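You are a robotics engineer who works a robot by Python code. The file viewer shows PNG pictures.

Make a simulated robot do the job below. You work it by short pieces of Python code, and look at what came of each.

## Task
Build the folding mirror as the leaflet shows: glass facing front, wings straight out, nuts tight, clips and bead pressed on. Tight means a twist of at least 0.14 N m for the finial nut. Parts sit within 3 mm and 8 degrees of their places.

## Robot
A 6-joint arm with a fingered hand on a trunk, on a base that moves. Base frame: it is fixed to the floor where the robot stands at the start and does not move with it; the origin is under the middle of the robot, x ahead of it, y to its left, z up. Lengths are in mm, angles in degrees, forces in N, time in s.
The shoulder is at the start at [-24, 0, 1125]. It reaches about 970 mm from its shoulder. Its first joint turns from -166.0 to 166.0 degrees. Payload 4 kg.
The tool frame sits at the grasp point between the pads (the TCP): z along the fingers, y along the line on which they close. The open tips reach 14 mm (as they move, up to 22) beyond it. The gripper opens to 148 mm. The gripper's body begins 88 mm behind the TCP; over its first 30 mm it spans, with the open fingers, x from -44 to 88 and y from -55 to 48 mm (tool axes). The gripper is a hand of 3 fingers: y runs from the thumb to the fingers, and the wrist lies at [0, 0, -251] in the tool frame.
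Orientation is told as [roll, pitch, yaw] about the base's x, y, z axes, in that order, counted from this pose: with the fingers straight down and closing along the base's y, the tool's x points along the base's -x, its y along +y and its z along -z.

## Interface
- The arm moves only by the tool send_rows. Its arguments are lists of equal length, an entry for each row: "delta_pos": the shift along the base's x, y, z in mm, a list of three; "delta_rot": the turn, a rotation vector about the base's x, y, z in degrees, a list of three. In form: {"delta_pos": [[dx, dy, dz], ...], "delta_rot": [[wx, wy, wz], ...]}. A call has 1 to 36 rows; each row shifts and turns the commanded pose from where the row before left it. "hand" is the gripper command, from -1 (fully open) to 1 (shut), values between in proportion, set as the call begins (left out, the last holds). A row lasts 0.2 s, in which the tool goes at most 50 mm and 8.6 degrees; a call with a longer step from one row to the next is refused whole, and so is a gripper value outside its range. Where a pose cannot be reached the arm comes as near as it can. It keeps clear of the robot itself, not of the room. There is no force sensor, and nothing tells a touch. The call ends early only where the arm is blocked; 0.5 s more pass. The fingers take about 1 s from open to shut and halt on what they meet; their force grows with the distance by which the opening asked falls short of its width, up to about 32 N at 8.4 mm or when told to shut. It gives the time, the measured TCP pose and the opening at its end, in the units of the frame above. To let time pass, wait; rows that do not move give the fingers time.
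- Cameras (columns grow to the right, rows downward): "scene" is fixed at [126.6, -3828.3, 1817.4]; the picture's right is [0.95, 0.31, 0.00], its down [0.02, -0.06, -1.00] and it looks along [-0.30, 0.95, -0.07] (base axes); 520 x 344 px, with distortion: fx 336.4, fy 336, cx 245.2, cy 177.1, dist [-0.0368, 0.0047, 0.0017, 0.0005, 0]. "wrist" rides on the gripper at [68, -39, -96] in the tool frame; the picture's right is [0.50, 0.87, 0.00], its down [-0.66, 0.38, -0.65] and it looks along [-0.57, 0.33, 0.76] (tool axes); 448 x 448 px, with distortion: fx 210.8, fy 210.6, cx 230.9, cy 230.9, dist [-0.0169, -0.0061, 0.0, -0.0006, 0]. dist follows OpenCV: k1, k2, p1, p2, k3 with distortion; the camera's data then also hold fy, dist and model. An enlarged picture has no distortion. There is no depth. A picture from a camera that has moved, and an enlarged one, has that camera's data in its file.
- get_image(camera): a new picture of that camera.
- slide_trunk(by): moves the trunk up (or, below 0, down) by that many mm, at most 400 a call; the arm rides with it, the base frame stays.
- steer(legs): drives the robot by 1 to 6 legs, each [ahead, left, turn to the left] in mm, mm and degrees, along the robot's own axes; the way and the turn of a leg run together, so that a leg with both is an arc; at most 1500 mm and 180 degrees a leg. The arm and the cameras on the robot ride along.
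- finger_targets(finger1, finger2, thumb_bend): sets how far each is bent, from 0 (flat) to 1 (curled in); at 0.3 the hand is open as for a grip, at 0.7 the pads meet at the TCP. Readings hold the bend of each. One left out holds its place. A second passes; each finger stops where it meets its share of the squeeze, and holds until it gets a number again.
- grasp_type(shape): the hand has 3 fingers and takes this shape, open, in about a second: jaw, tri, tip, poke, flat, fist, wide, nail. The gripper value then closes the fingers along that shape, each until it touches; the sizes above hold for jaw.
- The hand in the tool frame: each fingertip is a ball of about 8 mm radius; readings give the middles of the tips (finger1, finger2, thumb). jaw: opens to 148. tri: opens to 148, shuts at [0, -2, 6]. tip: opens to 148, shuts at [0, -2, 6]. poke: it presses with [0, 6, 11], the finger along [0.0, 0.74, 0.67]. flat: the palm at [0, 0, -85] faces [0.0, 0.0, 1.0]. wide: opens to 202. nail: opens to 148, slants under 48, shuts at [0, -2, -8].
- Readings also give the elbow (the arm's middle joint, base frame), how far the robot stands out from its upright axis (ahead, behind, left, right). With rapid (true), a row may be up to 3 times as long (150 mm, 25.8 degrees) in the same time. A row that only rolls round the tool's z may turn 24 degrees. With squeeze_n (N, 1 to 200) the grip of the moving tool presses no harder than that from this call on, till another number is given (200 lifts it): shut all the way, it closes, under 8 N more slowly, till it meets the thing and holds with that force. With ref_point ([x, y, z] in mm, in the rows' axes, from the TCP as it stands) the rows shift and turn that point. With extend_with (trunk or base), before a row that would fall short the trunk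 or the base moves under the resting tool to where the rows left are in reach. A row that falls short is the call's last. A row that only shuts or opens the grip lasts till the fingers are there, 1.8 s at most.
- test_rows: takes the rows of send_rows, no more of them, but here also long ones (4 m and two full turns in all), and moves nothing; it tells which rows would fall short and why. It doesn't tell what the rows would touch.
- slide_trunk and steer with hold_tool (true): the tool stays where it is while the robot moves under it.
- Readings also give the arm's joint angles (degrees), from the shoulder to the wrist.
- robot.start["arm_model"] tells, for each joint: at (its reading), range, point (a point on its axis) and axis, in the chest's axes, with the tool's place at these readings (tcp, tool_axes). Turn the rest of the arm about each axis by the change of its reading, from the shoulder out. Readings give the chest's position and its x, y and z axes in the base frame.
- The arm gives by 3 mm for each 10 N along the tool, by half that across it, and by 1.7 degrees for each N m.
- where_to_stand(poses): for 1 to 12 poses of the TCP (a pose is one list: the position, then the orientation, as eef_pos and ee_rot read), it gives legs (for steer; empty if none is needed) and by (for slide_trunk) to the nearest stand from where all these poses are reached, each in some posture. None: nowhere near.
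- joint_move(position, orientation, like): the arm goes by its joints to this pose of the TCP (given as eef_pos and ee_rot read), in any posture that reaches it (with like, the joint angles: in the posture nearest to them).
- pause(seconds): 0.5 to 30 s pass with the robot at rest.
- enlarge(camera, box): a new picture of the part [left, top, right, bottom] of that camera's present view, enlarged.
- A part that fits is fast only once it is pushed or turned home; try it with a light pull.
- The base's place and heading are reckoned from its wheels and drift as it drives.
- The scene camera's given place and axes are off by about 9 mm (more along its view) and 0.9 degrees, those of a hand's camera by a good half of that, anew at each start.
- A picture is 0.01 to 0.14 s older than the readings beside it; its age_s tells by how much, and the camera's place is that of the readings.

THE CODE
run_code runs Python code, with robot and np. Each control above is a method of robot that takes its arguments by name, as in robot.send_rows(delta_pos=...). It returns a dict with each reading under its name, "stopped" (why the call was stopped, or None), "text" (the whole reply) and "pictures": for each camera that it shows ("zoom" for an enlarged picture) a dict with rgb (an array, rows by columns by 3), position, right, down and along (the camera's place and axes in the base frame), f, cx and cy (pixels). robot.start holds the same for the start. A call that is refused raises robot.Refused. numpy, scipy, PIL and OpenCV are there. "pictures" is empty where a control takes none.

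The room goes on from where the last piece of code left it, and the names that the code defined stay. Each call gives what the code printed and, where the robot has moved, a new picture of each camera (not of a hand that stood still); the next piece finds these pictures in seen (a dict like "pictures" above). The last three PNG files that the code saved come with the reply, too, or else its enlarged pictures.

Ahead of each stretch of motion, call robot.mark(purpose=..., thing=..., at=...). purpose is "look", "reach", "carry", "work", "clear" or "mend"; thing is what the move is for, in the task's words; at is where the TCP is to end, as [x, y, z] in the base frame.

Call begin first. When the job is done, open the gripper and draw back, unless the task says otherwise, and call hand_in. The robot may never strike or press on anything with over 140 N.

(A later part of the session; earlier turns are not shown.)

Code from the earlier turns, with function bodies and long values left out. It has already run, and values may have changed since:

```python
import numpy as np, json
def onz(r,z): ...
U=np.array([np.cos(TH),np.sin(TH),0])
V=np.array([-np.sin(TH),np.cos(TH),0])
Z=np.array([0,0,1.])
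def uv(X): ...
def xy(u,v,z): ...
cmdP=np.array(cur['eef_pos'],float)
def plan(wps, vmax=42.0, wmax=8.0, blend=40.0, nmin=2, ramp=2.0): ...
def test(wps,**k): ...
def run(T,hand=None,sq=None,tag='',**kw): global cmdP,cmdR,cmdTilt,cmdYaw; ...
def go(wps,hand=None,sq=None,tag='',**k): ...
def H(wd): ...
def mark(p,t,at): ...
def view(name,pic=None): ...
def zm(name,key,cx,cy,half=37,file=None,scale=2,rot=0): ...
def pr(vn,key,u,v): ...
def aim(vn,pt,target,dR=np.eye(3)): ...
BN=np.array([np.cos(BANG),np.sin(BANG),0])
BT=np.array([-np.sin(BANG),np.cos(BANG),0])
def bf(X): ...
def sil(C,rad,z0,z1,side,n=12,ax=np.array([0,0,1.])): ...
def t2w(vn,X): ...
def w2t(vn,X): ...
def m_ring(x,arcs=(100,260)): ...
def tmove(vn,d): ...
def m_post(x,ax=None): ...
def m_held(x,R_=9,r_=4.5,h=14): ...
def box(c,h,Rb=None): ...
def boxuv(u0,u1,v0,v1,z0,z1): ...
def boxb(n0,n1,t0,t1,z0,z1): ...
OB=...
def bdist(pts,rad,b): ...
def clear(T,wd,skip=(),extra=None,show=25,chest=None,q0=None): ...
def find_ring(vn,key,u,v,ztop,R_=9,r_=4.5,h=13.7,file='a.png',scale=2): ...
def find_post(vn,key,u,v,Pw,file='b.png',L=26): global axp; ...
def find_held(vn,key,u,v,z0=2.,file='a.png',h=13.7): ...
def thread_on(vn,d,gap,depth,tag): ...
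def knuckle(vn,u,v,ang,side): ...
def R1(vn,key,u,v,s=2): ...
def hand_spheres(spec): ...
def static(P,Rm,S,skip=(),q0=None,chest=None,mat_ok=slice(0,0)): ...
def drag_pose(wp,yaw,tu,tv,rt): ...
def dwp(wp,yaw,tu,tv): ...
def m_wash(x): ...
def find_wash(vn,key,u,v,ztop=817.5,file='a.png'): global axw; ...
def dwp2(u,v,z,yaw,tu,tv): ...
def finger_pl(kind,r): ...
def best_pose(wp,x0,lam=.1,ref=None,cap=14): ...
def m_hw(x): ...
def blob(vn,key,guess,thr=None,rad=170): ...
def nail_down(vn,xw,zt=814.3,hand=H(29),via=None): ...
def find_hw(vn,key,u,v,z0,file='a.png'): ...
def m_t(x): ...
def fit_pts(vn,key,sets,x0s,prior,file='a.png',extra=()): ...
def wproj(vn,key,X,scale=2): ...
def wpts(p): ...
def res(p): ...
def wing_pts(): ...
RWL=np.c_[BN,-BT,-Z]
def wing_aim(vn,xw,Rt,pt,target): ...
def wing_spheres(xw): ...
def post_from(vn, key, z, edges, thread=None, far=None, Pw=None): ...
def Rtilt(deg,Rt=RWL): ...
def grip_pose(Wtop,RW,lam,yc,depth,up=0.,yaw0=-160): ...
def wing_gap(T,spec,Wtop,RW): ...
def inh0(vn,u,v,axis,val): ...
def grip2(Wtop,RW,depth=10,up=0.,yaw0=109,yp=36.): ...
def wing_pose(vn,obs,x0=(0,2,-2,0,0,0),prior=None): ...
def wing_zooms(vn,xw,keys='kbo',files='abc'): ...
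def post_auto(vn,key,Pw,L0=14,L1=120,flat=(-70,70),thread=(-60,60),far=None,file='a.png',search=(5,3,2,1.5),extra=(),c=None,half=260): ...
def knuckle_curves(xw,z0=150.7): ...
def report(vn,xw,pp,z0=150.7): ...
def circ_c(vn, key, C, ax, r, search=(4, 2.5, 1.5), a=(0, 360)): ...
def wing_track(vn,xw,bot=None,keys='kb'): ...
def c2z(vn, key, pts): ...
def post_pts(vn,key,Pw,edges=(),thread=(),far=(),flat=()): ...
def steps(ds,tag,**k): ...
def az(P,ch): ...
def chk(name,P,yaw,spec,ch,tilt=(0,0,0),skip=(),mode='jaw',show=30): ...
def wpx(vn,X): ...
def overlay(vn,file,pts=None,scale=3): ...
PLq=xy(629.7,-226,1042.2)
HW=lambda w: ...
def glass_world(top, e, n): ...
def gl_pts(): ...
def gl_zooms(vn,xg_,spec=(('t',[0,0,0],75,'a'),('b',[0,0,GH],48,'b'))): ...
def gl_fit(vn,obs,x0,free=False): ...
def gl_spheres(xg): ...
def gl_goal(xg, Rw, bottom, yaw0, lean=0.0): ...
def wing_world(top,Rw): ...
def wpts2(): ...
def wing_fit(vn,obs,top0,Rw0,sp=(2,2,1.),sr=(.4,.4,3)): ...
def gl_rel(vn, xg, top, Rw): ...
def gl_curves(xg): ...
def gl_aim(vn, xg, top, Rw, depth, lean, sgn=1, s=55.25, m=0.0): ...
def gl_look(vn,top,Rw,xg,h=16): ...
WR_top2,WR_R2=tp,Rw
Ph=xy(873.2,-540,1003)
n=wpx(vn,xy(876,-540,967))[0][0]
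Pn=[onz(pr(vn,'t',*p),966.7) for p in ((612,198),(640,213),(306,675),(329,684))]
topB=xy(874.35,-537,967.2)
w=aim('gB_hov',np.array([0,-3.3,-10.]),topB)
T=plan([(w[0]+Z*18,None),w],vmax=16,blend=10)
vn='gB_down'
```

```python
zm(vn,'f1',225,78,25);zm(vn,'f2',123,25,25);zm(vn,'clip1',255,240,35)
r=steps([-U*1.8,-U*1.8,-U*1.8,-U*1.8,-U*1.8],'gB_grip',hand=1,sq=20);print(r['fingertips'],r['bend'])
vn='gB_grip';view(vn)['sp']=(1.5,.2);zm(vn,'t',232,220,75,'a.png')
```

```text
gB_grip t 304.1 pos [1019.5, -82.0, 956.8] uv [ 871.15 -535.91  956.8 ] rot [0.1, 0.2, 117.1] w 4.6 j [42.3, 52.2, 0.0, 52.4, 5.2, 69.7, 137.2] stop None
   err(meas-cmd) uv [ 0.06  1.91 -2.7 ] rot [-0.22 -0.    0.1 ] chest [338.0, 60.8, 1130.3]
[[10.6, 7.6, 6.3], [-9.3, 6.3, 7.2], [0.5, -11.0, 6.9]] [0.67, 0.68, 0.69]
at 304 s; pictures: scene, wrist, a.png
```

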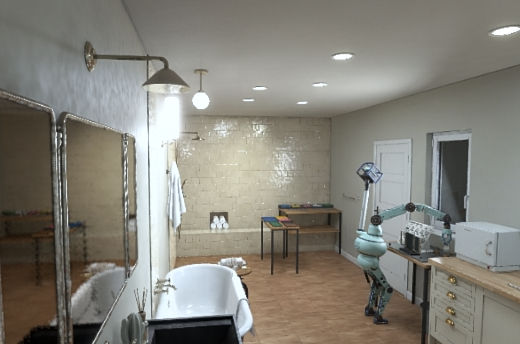

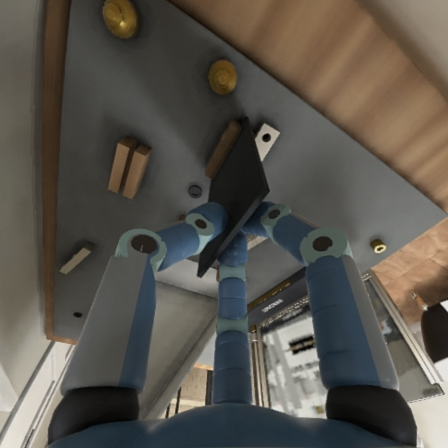

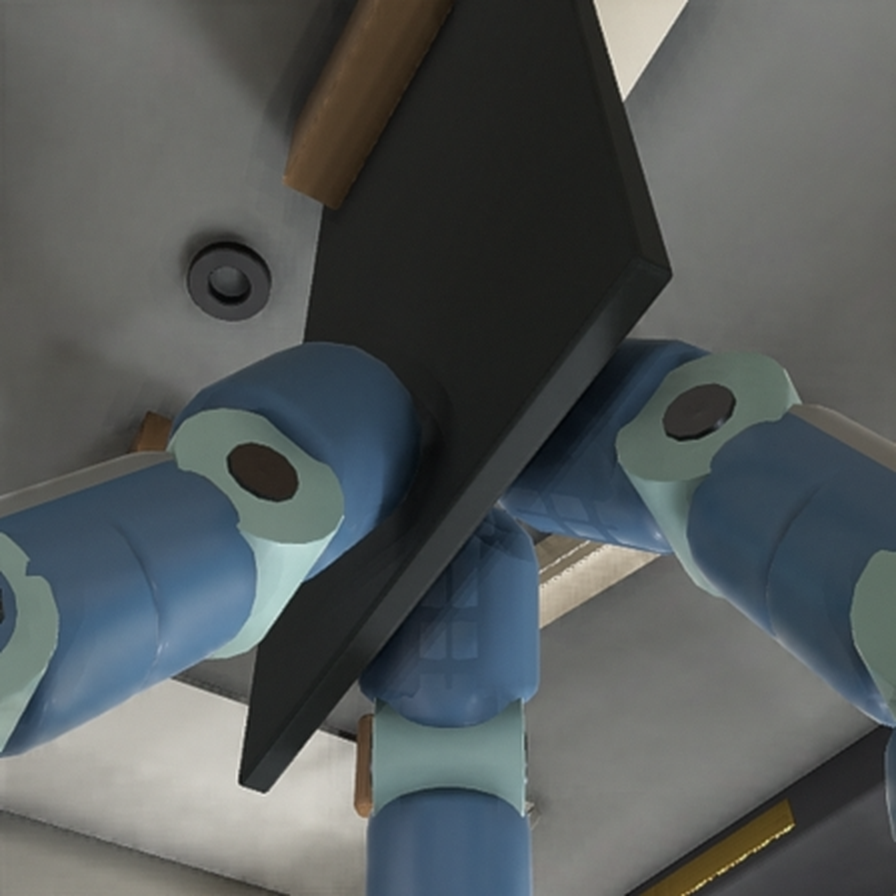

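```python
zm(vn,'clip2',76,258,25);zm(vn,'wa4',77,315,12);zm(vn,'sp1',379,246,12)
WL_top=WR_top2+BT*176;print(uv(WL_top),bf(WL_top),uv(PLq),RWL)
mark('carry','wing glass',WL_top+BT*55+Z*156)
r=go([(cmdP+Z*28,None),(cmdP+Z*70-U*8+V*5,None)],vmax=20,blend=10,tag='gB_lift');print(r['fingertips'],r['bend'])
vn='gB_lift';view(vn)['sp']=(1.5,.2)
xG=np.array([1,-2.5,-10,0,0,0.]);gl_zooms(vn,xG)
```

```text
[ 629.34 -226.86 1001.51] [  -0.21   87.65 1001.51] [ 629.7 -226.  1042.2] [[ 0.94  0.33 -0.  ]
 [ 0.33 -0.94 -0.  ]
 [ 0.   -0.   -1.  ]]
gB_lift t 305.7 pos [1010.7, -80.4, 1028.0] uv [ 864.04 -530.49 1028.  ] rot [0.1, 0.2, 117.1] w 3.8 j [42.8, 46.8, 0.0, 51.2, 5.1, 76.3, 137.2] stop None
   err(meas-cmd) uv [ 0.94  2.33 -1.5 ] rot [-0.22 -0.    0.1 ] chest [338.1, 60.8, 1130.3]
[[7.0, 4.6, 3.9], [-4.2, 5.1, 5.0], [-0.3, -9.4, 6.7]] [0.71, 0.71, 0.69]
at 306 s; pictures: scene, wrist, a.png, b.png
```

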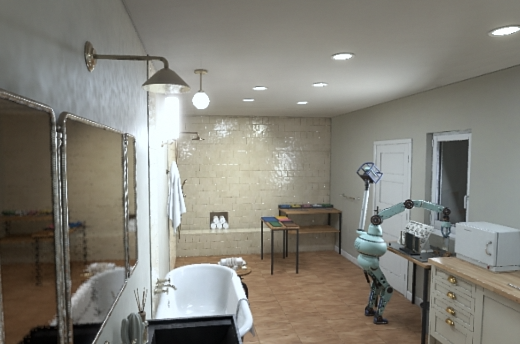

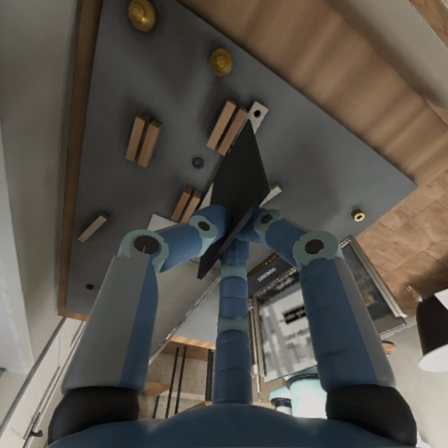

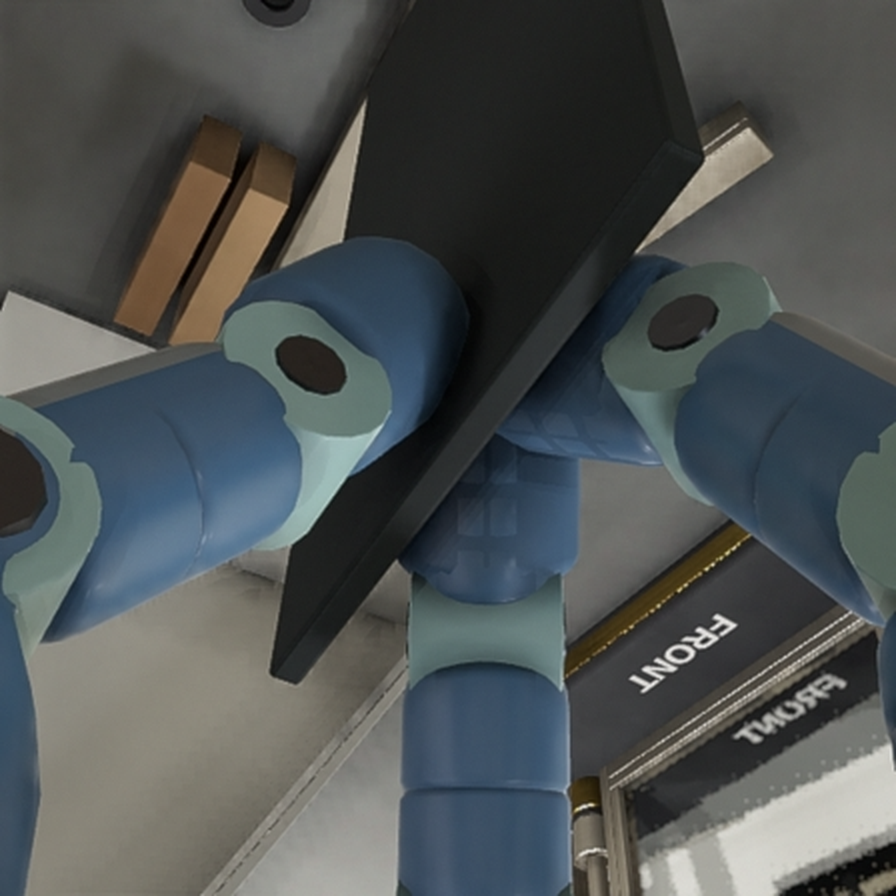

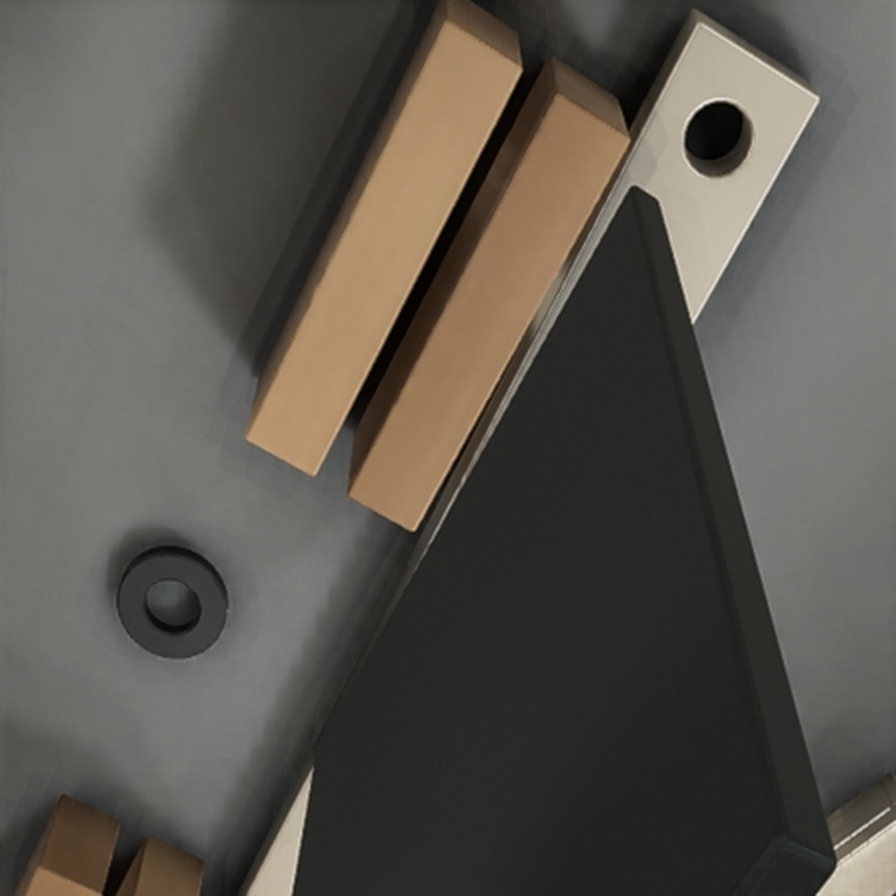

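```python
zm(vn,'clip2',93,228,22);zm(vn,'wa4',90,287,10);zm(vn,'sp1',358,215,12);zm(vn,'f1',221,62,20);zm(vn,'f2',142,20,20)
obs={'t':dict(TN=(671,139),TNb=(705,158),TF=(270,676),TFb=(298,685)),'b':dict(BN=(632,183),BNb=(659,198),BF=(316,745),TN=(776,833))}
xG=gl_fit(vn,obs,xG)
RgL=np.array([-RWL[:,1],np.cross(RWL[:,2],-RWL[:,1]),RWL[:,2]]).T;print(RgL)
SL=WL_top+RWL@[0,-55.25,0];print(uv(SL))
w=gl_goal(xG,RgL,SL+Z*18,-70,lean=1.5);print(uv(w[0]),w[1:])
OB.pop('gB',None)
wps=[(xy(810,-470,1150),-205,np.zeros(3)),(xy(700,-250,1200),-110,w[2]),(w[0]+Z*30,-75,w[2]),w]
T=plan(wps,vmax=42,wmax=8,blend=80)
clear(T,6,extra=gl_spheres(xG),show=60)
test(wps,vmax=42,wmax=8,blend=80)
```

```text
glass [  0.16  -2.48 -11.18  -1.55  -0.51  -0.22  78.14 152.83] sd [0.29 0.18 0.39 0.08 0.07 0.12 0.29 0.49] res [-3.2  0.  -0.2  1.3 -0.8 -0.6 -0.   0.4 -0.6 -1.3 -0.6  1.4  2.1 -0.1  3.3 -0.5  0.7 -0.5] bottom mid [ -1.2    1.65 141.58]
[[-0.33  0.94 -0.  ]
 [ 0.94  0.33 -0.  ]
 [ 0.   -0.   -1.  ]]
[ 636.79 -172.12 1001.51]
[ 638.44 -176.16 1161.21] (np.float64(-70.95402502853948), array([1.39, 2.13, 0.  ]))
clearance {'postL': (5.0, 21.5, 'held'), 'wL_in': (15.5, 24.0, 'held'), 'wL_out': (17.5, 24.0, 'held'), 'frame': (30.0, 24.0, 'held'), 'glass': (33.9, 24.0, 'held'), 'leaflet': (52.5, 11.5, 'held'), 'rackB': (53.4, 0.0, 'held'), 'fin1': (59.7, 0.0, 'held')} rows 24 | q min [ 21. -19.   0.  51.   5.  71. -13.] max [ 43.  47.   0. 123.   5.  79. 137.]
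24 rows: every row is in reach
fingertips at the last pose, as now bent (base frame): [[651.0, 140.0, 1155.0], [655.0, 130.0, 1154.0], [640.0, 130.0, 1153.0]]
at 306 s; pictures: scene, wrist, 711_zoom.png, 712_zoom.png, 713_zoom.png
```

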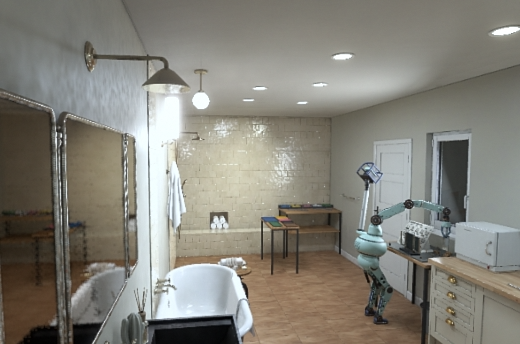

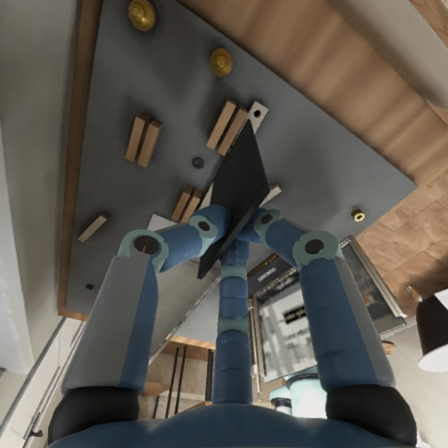

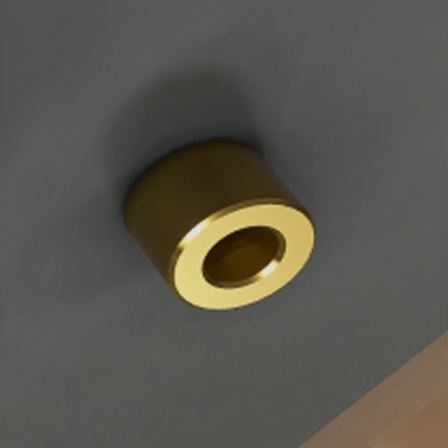

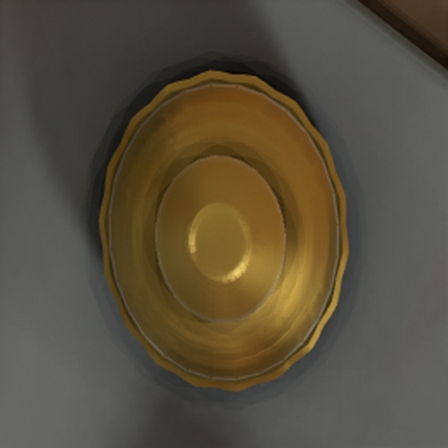

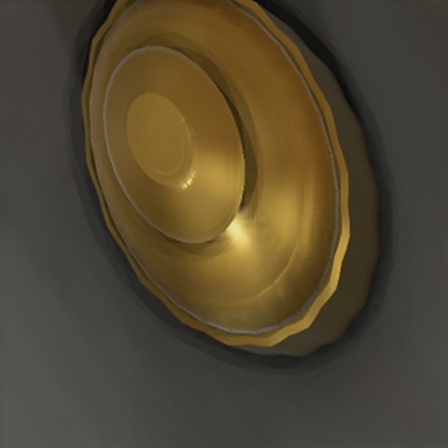

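```python
wps=[(xy(810,-470,1150),-205,np.zeros(3)),(xy(705,-235,1205),-110,w[2]),(w[0]+Z*38+BT*8,-73,w[2]),w]
T=plan(wps,vmax=42,wmax=8,blend=80)
clear(T,6,extra=gl_spheres(xG),show=60)
mark('carry','wing glass',w[0])
r=run(T,tag='gB_h');print(r['fingertips'])
gl_look('gB_h',WL_top,RWL,xG,h=22)
```

```text
clearance {'postL': (11.4, 25.0, 'held'), 'wL_in': (15.5, 25.0, 'held'), 'wL_out': (17.5, 25.0, 'held'), 'frame': (30.0, 25.0, 'held'), 'glass': (33.9, 25.0, 'held'), 'leaflet': (49.3, 12.0, 'held'), 'rackB': (53.4, 0.0, 'held'), 'fin1': (59.7, 0.0, 'held')} rows 25 | q min [ 20. -19.   0.  51.   4.  71. -13.] max [ 43.  47.   0. 123.   5.  79. 137.]
gB_h t 311.1 pos [649.6, 133.7, 1160.7] uv [ 639.5  -175.78 1160.7 ] rot [-1.7, 2.0, -71.0] w 3.8 j [20.3, -18.4, 0.0, 122.3, 4.5, 71.0, -12.9] stop None
   err(meas-cmd) uv [ 1.06  0.37 -0.51] rot [-0.06  0.13 -0.01] chest [338.2, 60.8, 1130.3]
[[7.0, 4.6, 3.9], [-4.2, 5.1, 5.0], [-0.3, -9.4, 6.7]]
at 311 s; pictures: scene, wrist, a.png, b.png, c.png
```

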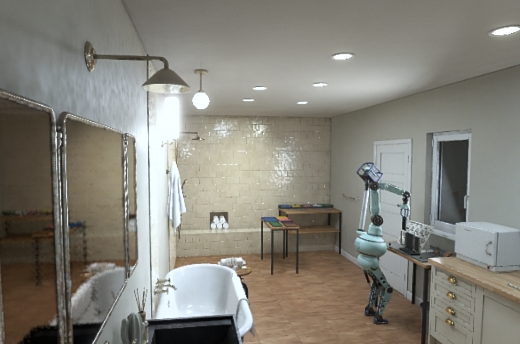

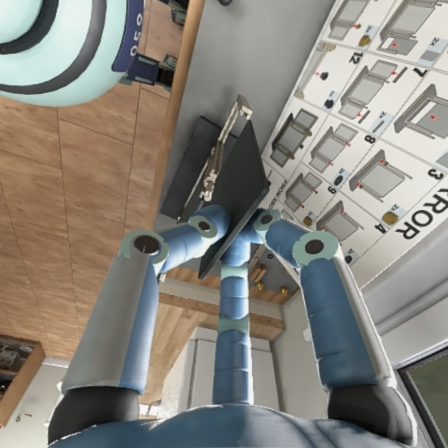

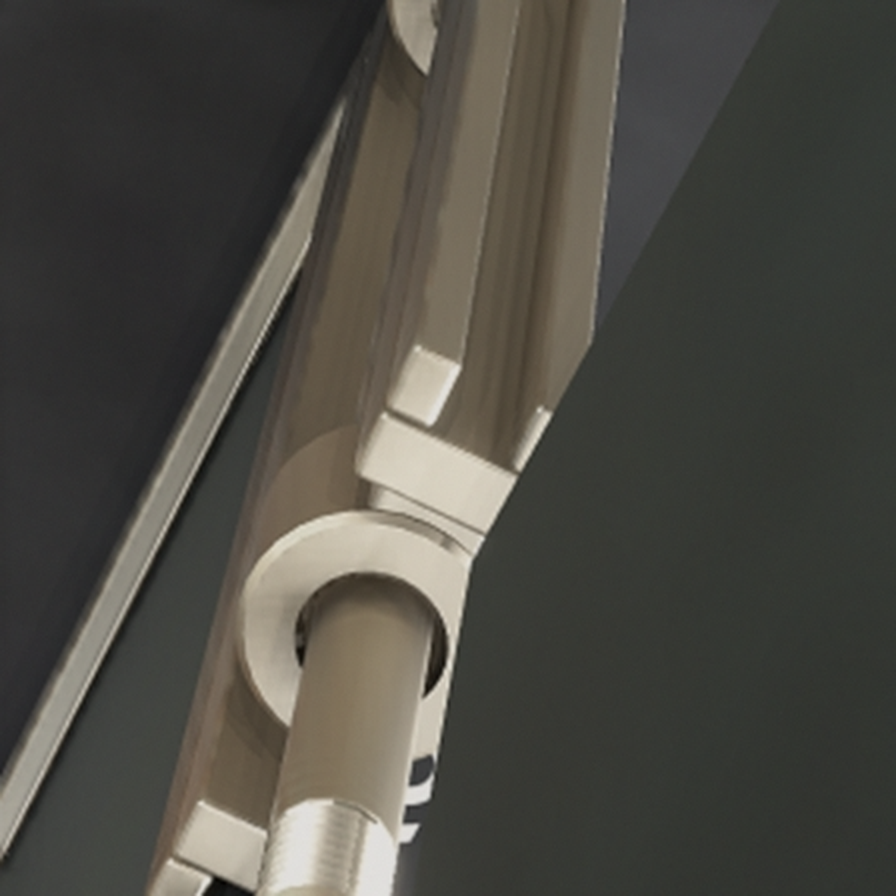

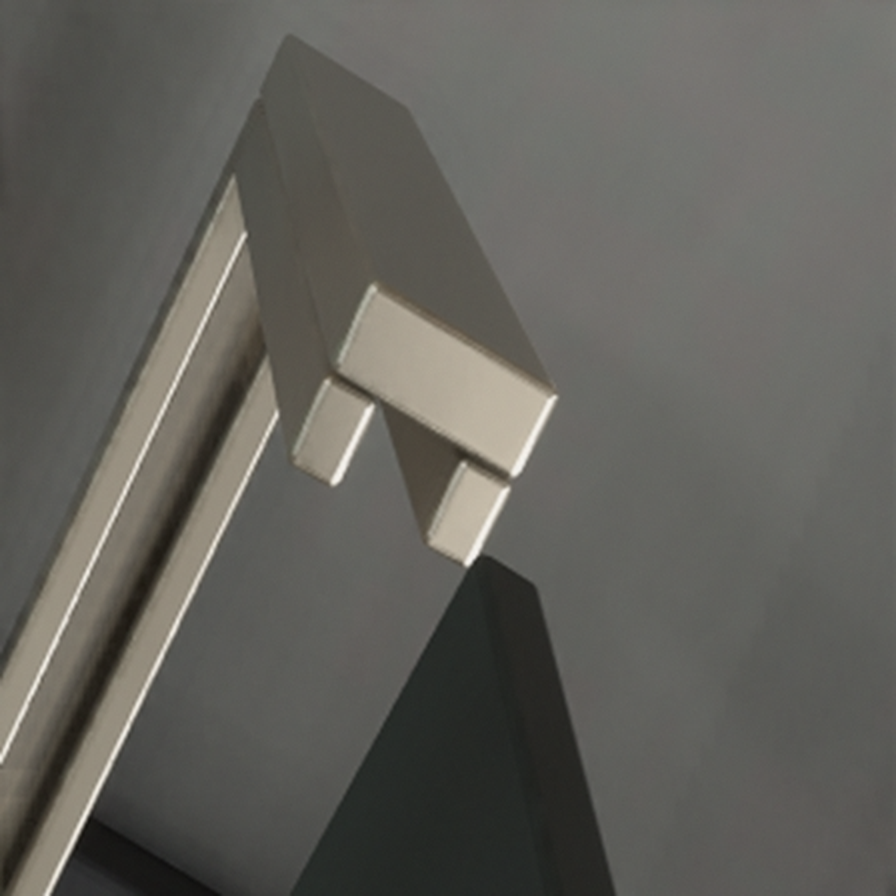

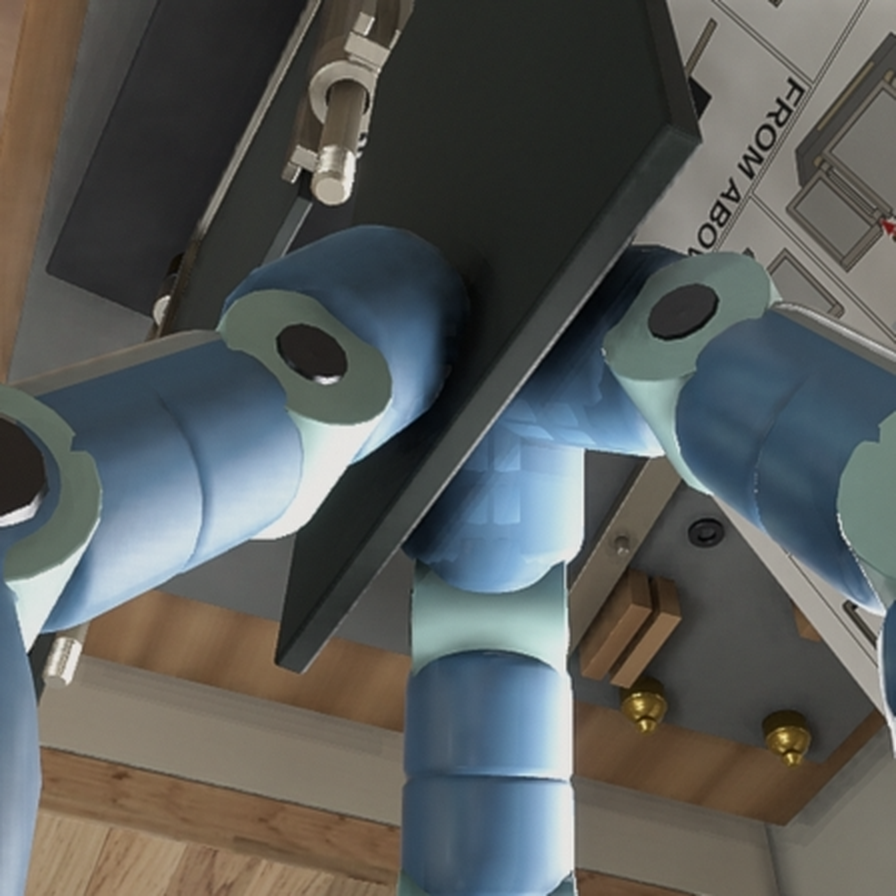

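```python
obsW={'top':dict(lipM=(416,344),lipMi=(462,363),webM=(354,471),w1M=(385,410),lipPi=(541,404)),
 'olP':dict(obM=(374,282),obP=(559,395),oiM=(333,374),oiP=(515,479),olM=(291,462),olMi=(337,488),olPi=(426,541),olP=(469,568),oM=(233,175))}
tp,Rw=wing_fit('gB_h',obsW,WL_top,RWL,sp=(3,3,1))
obs={'t':dict(TN=(668,121),TNb=(702,141),TF=(273,662),TFb=(302,673)),'olP':dict(BN=(481,551),BNb=(538,586)),'top':dict(BF=(470,568))}
xG2=gl_fit('gB_h',obs,xG)
o=gl_rel('gB_h',xG2,tp,Rw)
```

```text
wing shift (n,t,z) [0.75 0.51 0.41] rot [-0.42 -0.21  1.84] sd [0.12 0.08 0.38 0.1  0.1  0.09] res [ 1. -1.  1.  2.  1. -0.  0. -1. -1. -0. -0. -0.  1.  2. -2. -4.  1.  4. -3. -3.  1.  1. -4. -1.  2.  2. -0. -0.]
glass [ -0.12  -2.14 -10.36  -2.04  -0.64  -0.73  78.82 152.57] sd [0.45 0.26 0.57 0.05 0.06 0.08 0.44 0.73] res [-1.5 -0.2  1.6 -0.1  0.2  0.8 -0.2 -0.1 -0.9 -0.8  0.6  1.7  0.2 -0.7  4.1 -1.3] bottom mid [ -1.78   3.29 142.1 ]
{'Bx': array([  4.87,  93.24, -18.54]), 'B_x': array([  3.06,  15.3 , -16.04]), 'Tx': array([   3.82,   88.35, -171.46]), 'T_x': array([   2.  ,   10.41, -168.95])}
at 311 s; pictures: none, as the robot has not moved
```

```python
GW=78.3
xG=xG2;WL_top2,WL_R2=tp,Rw
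w=gl_aim('gB_h',xG,tp,Rw,-5.2,1.5);print(uv(w[0]-cmdP),w[1:])
r=go([w],vmax=6,tag='gB_near')
gl_look('gB_n',tp,Rw,xG)
```

```text
dR [-0.45  0.22  1.34]
[ -2.78   2.04 -12.09] (np.float64(-69.625357744756), array([0.89, 2.37, 0.  ]))
gB_near t 312.5 pos [646.8, 132.5, 1147.5] uv [ 636.46 -175.58 1147.5 ] rot [-2.4, 1.5, -69.5] w 3.8 j [19.4, -18.1, 0.0, 124.3, 3.8, 69.1, -13.3] stop None
   err(meas-cmd) uv [ 0.8  -1.47 -1.62] rot [-0.32  0.4   0.17] chest [338.1, 60.8, 1130.3]
at 312 s; pictures: scene, wrist, a.png, b.png, c.png
```

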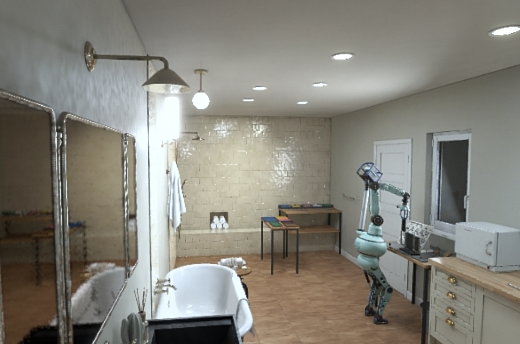

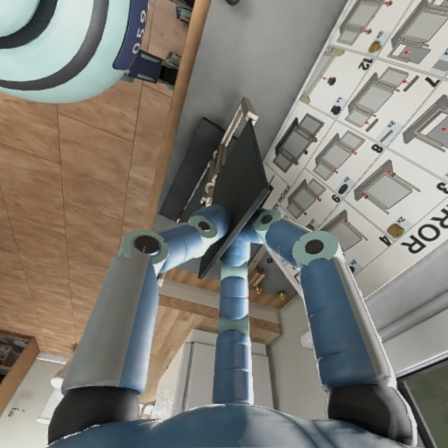

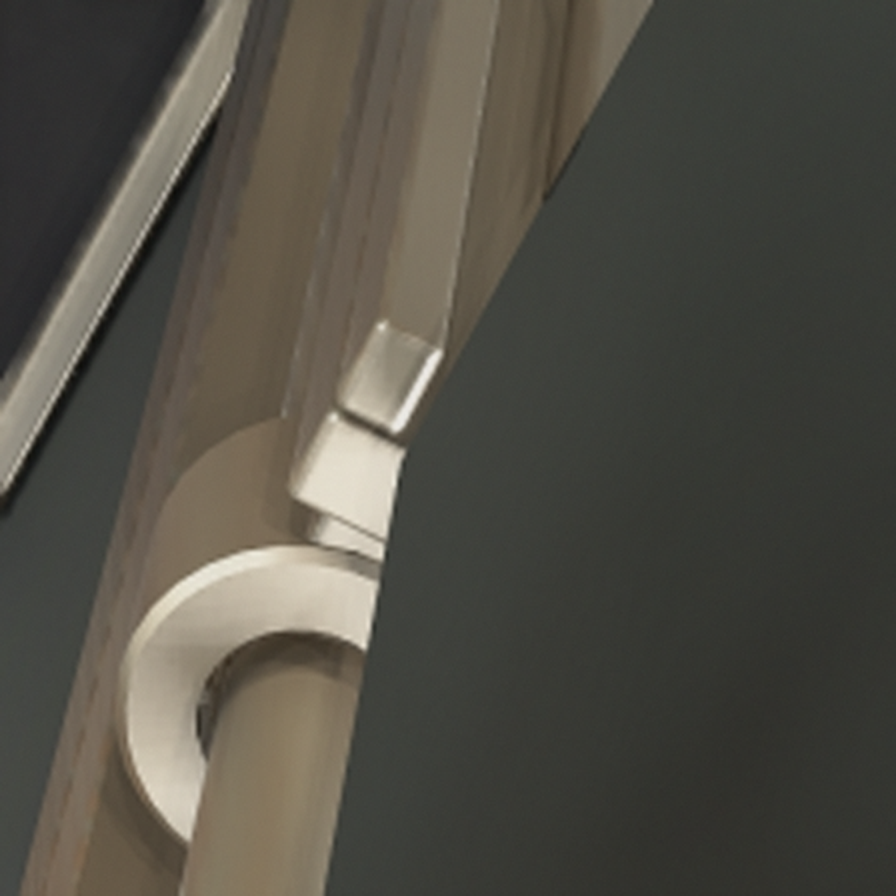

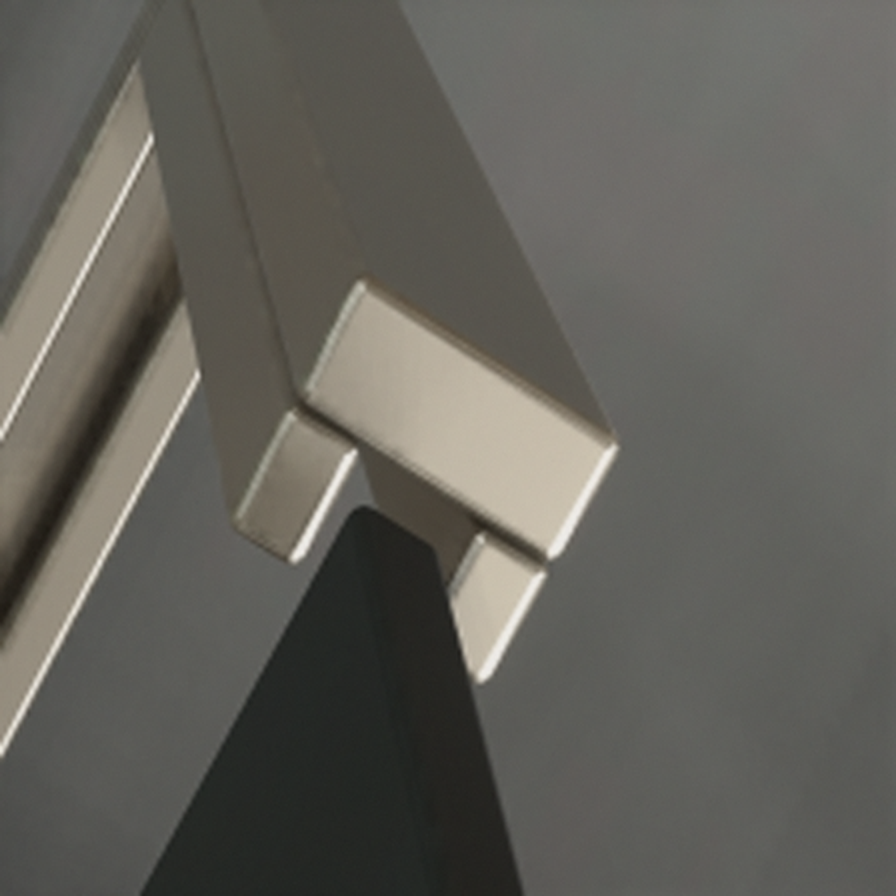

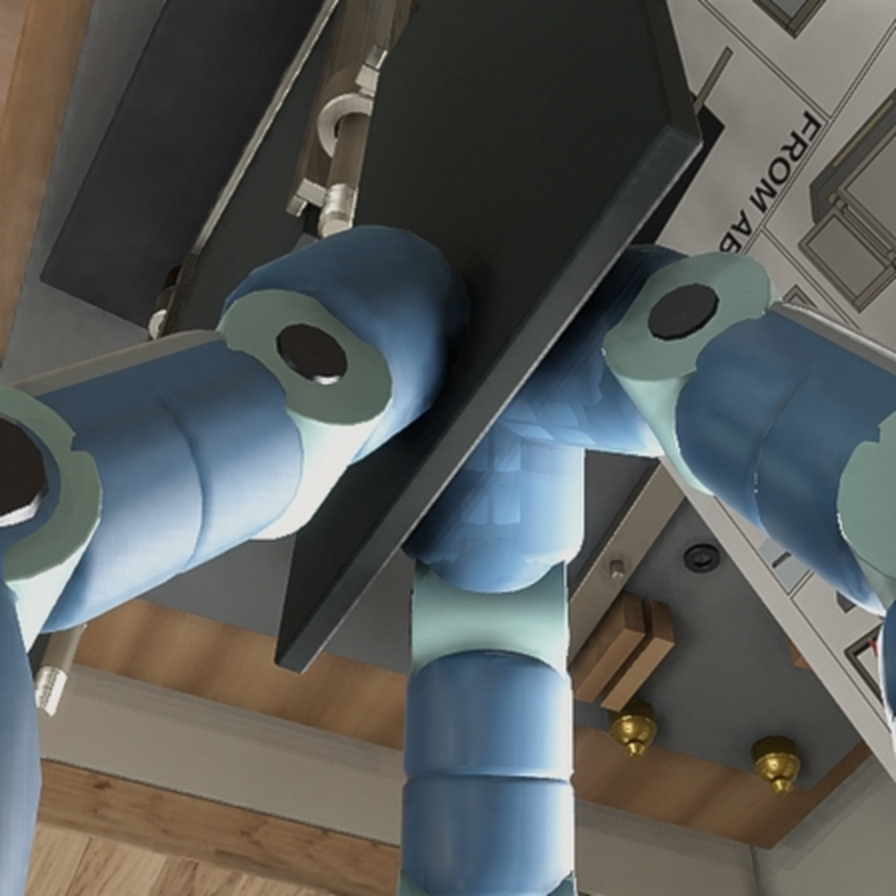

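```python
obsW={'top':dict(lipM=(381,317),lipMi=(445,348),webM=(287,496),w1M=(334,410)),
 'olP':dict(obM=(360,276),obP=(621,445),oiM=(299,404),oiP=(552,565),olM=(230,524),olMi=(297,565),olP=(484,686),oM=(139,60))}
tp,Rw=wing_fit('gB_n',obsW,WL_top2,WL_R2,sp=(1,1,.3),sr=(.2,.2,.5))
obs={'t':dict(TN=(668,121),TNb=(702,141),TF=(273,662),TFb=(302,673)),'olP':dict(BN=(354,501),BNb=(435,548)),'top':dict(BF=(402,456))}
xG2=gl_fit('gB_n',obs,xG)
o=gl_rel('gB_n',xG2,tp,Rw)
```

```text
wing shift (n,t,z) [-0.78 -0.7  -0.12] rot [0.12 0.08 0.1 ] sd [0.09 0.06 0.24 0.07 0.07 0.07] res [ 0.  2. -0.  4.  1. -3. -1. -1.  0. -1.  1.  1. -4. -7.  2.  0. -2. -2.  1.  2.  1.  1. -0.  1.]
glass [  0.35  -2.41 -10.9   -2.1   -0.66  -0.8   78.19 153.24] sd [0.28 0.18 0.36 0.05 0.06 0.06 0.24 0.46] res [-2.6 -0.2  0.7  0.   0.6  0.5  0.4 -0.4  0.4 -2.4  0.   2.2 -0.4  0.1 -0.6  0.7] bottom mid [ -1.38   3.22 142.23]
{'Bx': array([-0.95, 94.22, -5.17]), 'B_x': array([-0.81, 15.94, -3.48]), 'Tx': array([  -0.49,   90.92, -158.14]), 'T_x': array([  -0.35,   12.64, -156.45])}
at 312 s; pictures: none, as the robot has not moved
```

```python
xG=xG2;WL_top2,WL_R2=tp,Rw
d=BN*.9+BT*0.25
r=steps([d*.8-Z*1,d-Z*2.5],'gB_n2')
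gl_look('gB_n2',tp,Rw,xG)
```

```text
gB_n2 t 313.3 pos [647.2, 134.6, 1144.8] uv [ 637.77 -173.89 1144.8 ] rot [-2.1, 1.7, -69.6] w 3.8 j [19.4, -17.8, 0.0, 124.4, 4.0, 68.6, -13.3] stop None
   err(meas-cmd) uv [ 1.18  0.09 -1.82] rot [-0.03  0.19  0.06] chest [338.0, 60.8, 1130.3]
at 313 s; pictures: scene, wrist, a.png, b.png, c.png
```

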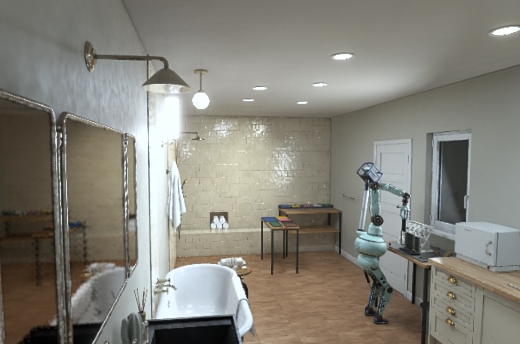

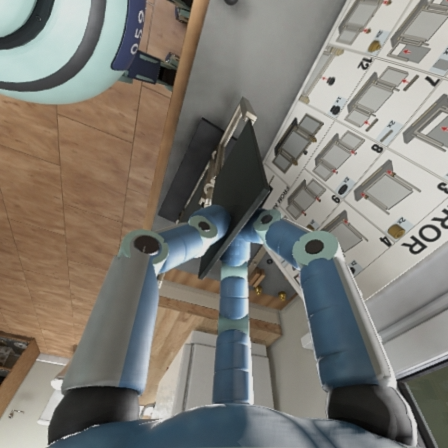

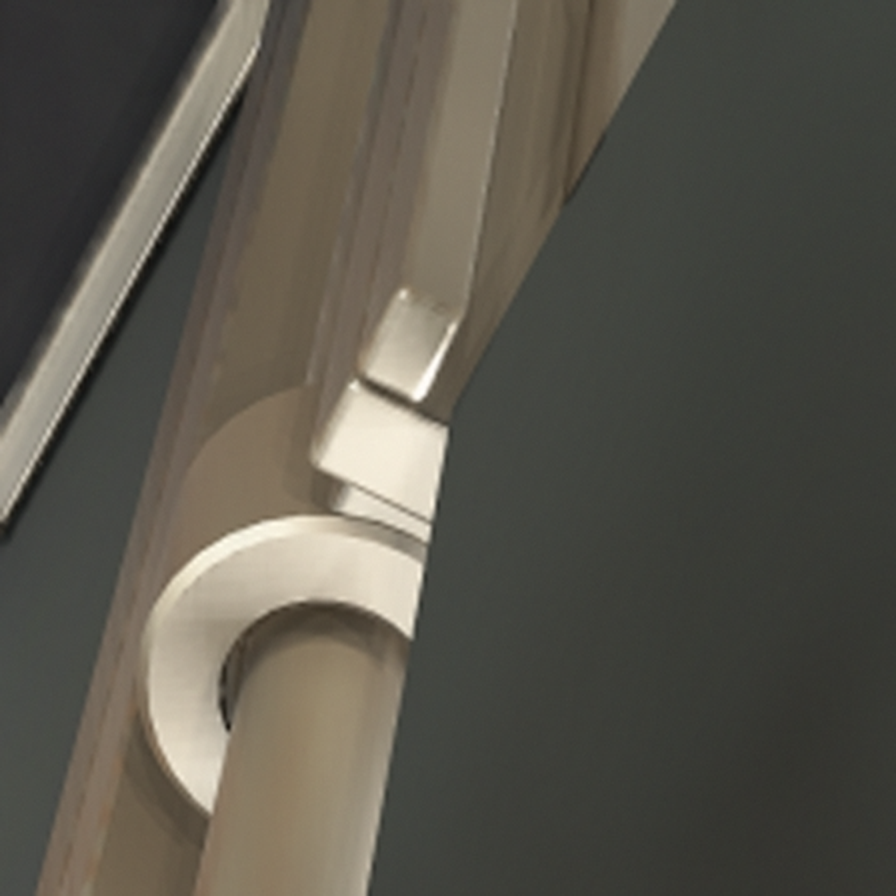

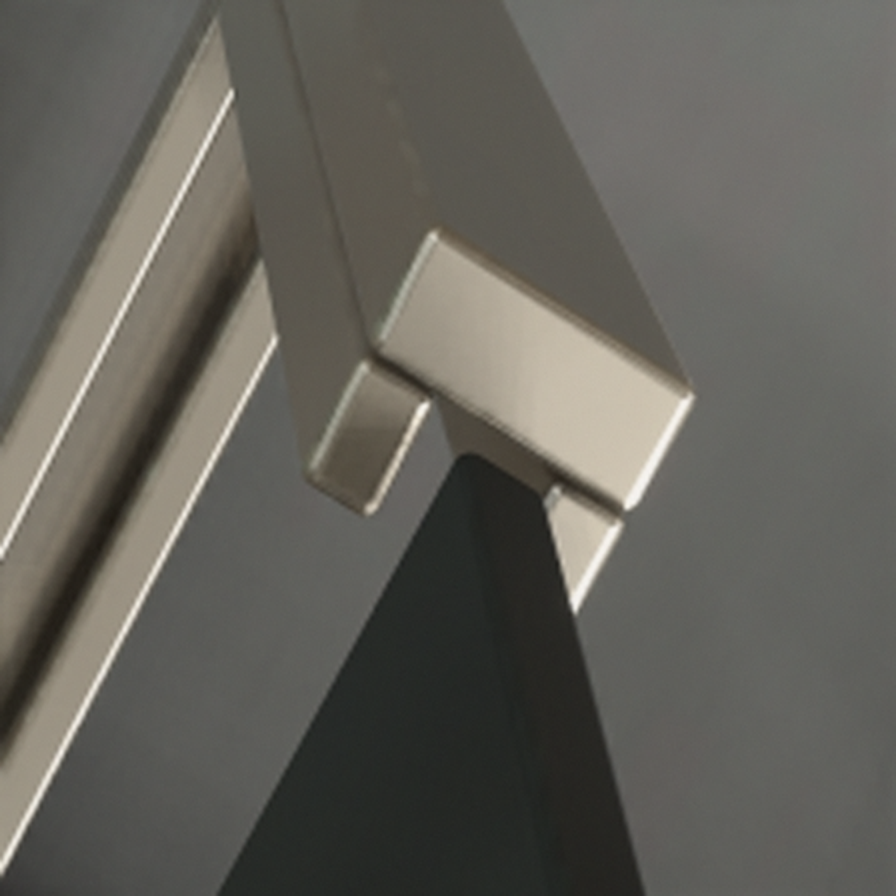

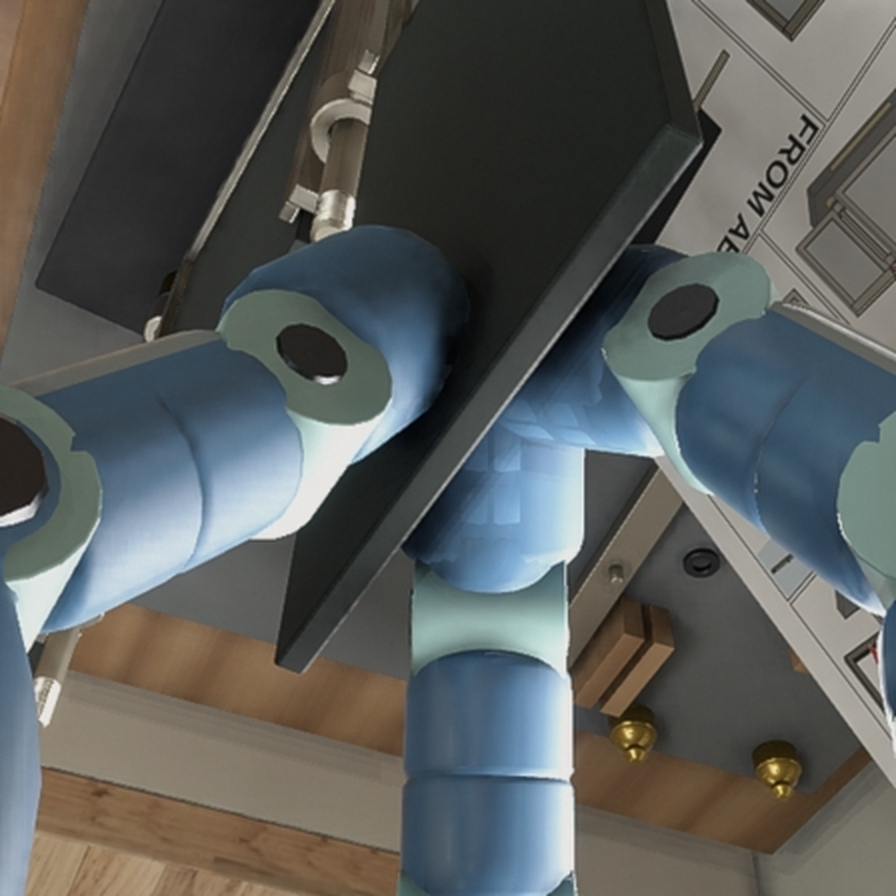

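```python
obsW={'top':dict(lipM=(402,285),lipMi=(466,316),webM=(308,465),w1M=(355,378)),
 'olP':dict(obM=(434,226),obP=(697,397),oiM=(373,354),oiP=(628,516),olM=(303,476),olMi=(371,518),oM=(218,14))}
tp,Rw=wing_fit('gB_n2',obsW,WL_top2,WL_R2,sp=(1,1,.3),sr=(.2,.2,.5))
obs={'t':dict(TN=(668,121),TNb=(702,141),TF=(273,662),TFb=(302,673)),'olP':dict(BN=(461,449),BNb=(542,496)),'top':dict(BF=(449,416))}
xG2=gl_fit('gB_n2',obs,xG)
o=gl_rel('gB_n2',xG2,tp,Rw)
```

```text
wing shift (n,t,z) [ 0.55  1.06 -0.1 ] rot [ 0.02 -0.04  0.02] sd [0.09 0.06 0.23 0.07 0.07 0.07] res [-0.  2. -0.  4.  1. -3. -1. -1. -0. -1.  1.  1. -5. -5.  3.  2. -2. -1.  2.  3. -0.  0.]
glass [ -0.08  -2.17 -10.43  -2.01  -0.68  -0.82  78.72 152.66] sd [0.37 0.22 0.48 0.05 0.06 0.06 0.34 0.59] res [-2.4 -0.3  0.7 -0.3  0.7  1.2  0.3  0.2  0.2 -1.3 -0.1  3.3 -0.2 -0.6  2.1 -1. ] bottom mid [ -1.86   3.19 142.13]
{'Bx': array([ 0.36, 94.4 , -2.42]), 'B_x': array([ 0.34, 16.12, -0.51]), 'Tx': array([   0.86,   90.67, -155.37]), 'T_x': array([   0.85,   12.39, -153.47])}
at 313 s; pictures: none, as the robot has not moved
```

```python
WL_top2,WL_R2=tp,Rw
r=steps([-Z*2-BN*.15,-Z*4.5-BN*.2],'gB_in')
gl_look('gB_in',tp,Rw,xG)
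```

```text
gB_in t 314.0 pos [646.8, 133.7, 1139.9] uv [ 637.   -174.51 1139.9 ] rot [-2.1, 1.7, -69.7] w 3.8 j [19.4, -17.6, 0.0, 125.2, 4.0, 67.8, -13.3] stop None
   err(meas-cmd) uv [ 0.62 -0.55 -2.22] rot [-0.03  0.19 -0.04] chest [338.0, 60.8, 1130.3]
at 314 s; pictures: scene, wrist, a.png, b.png, c.png
```

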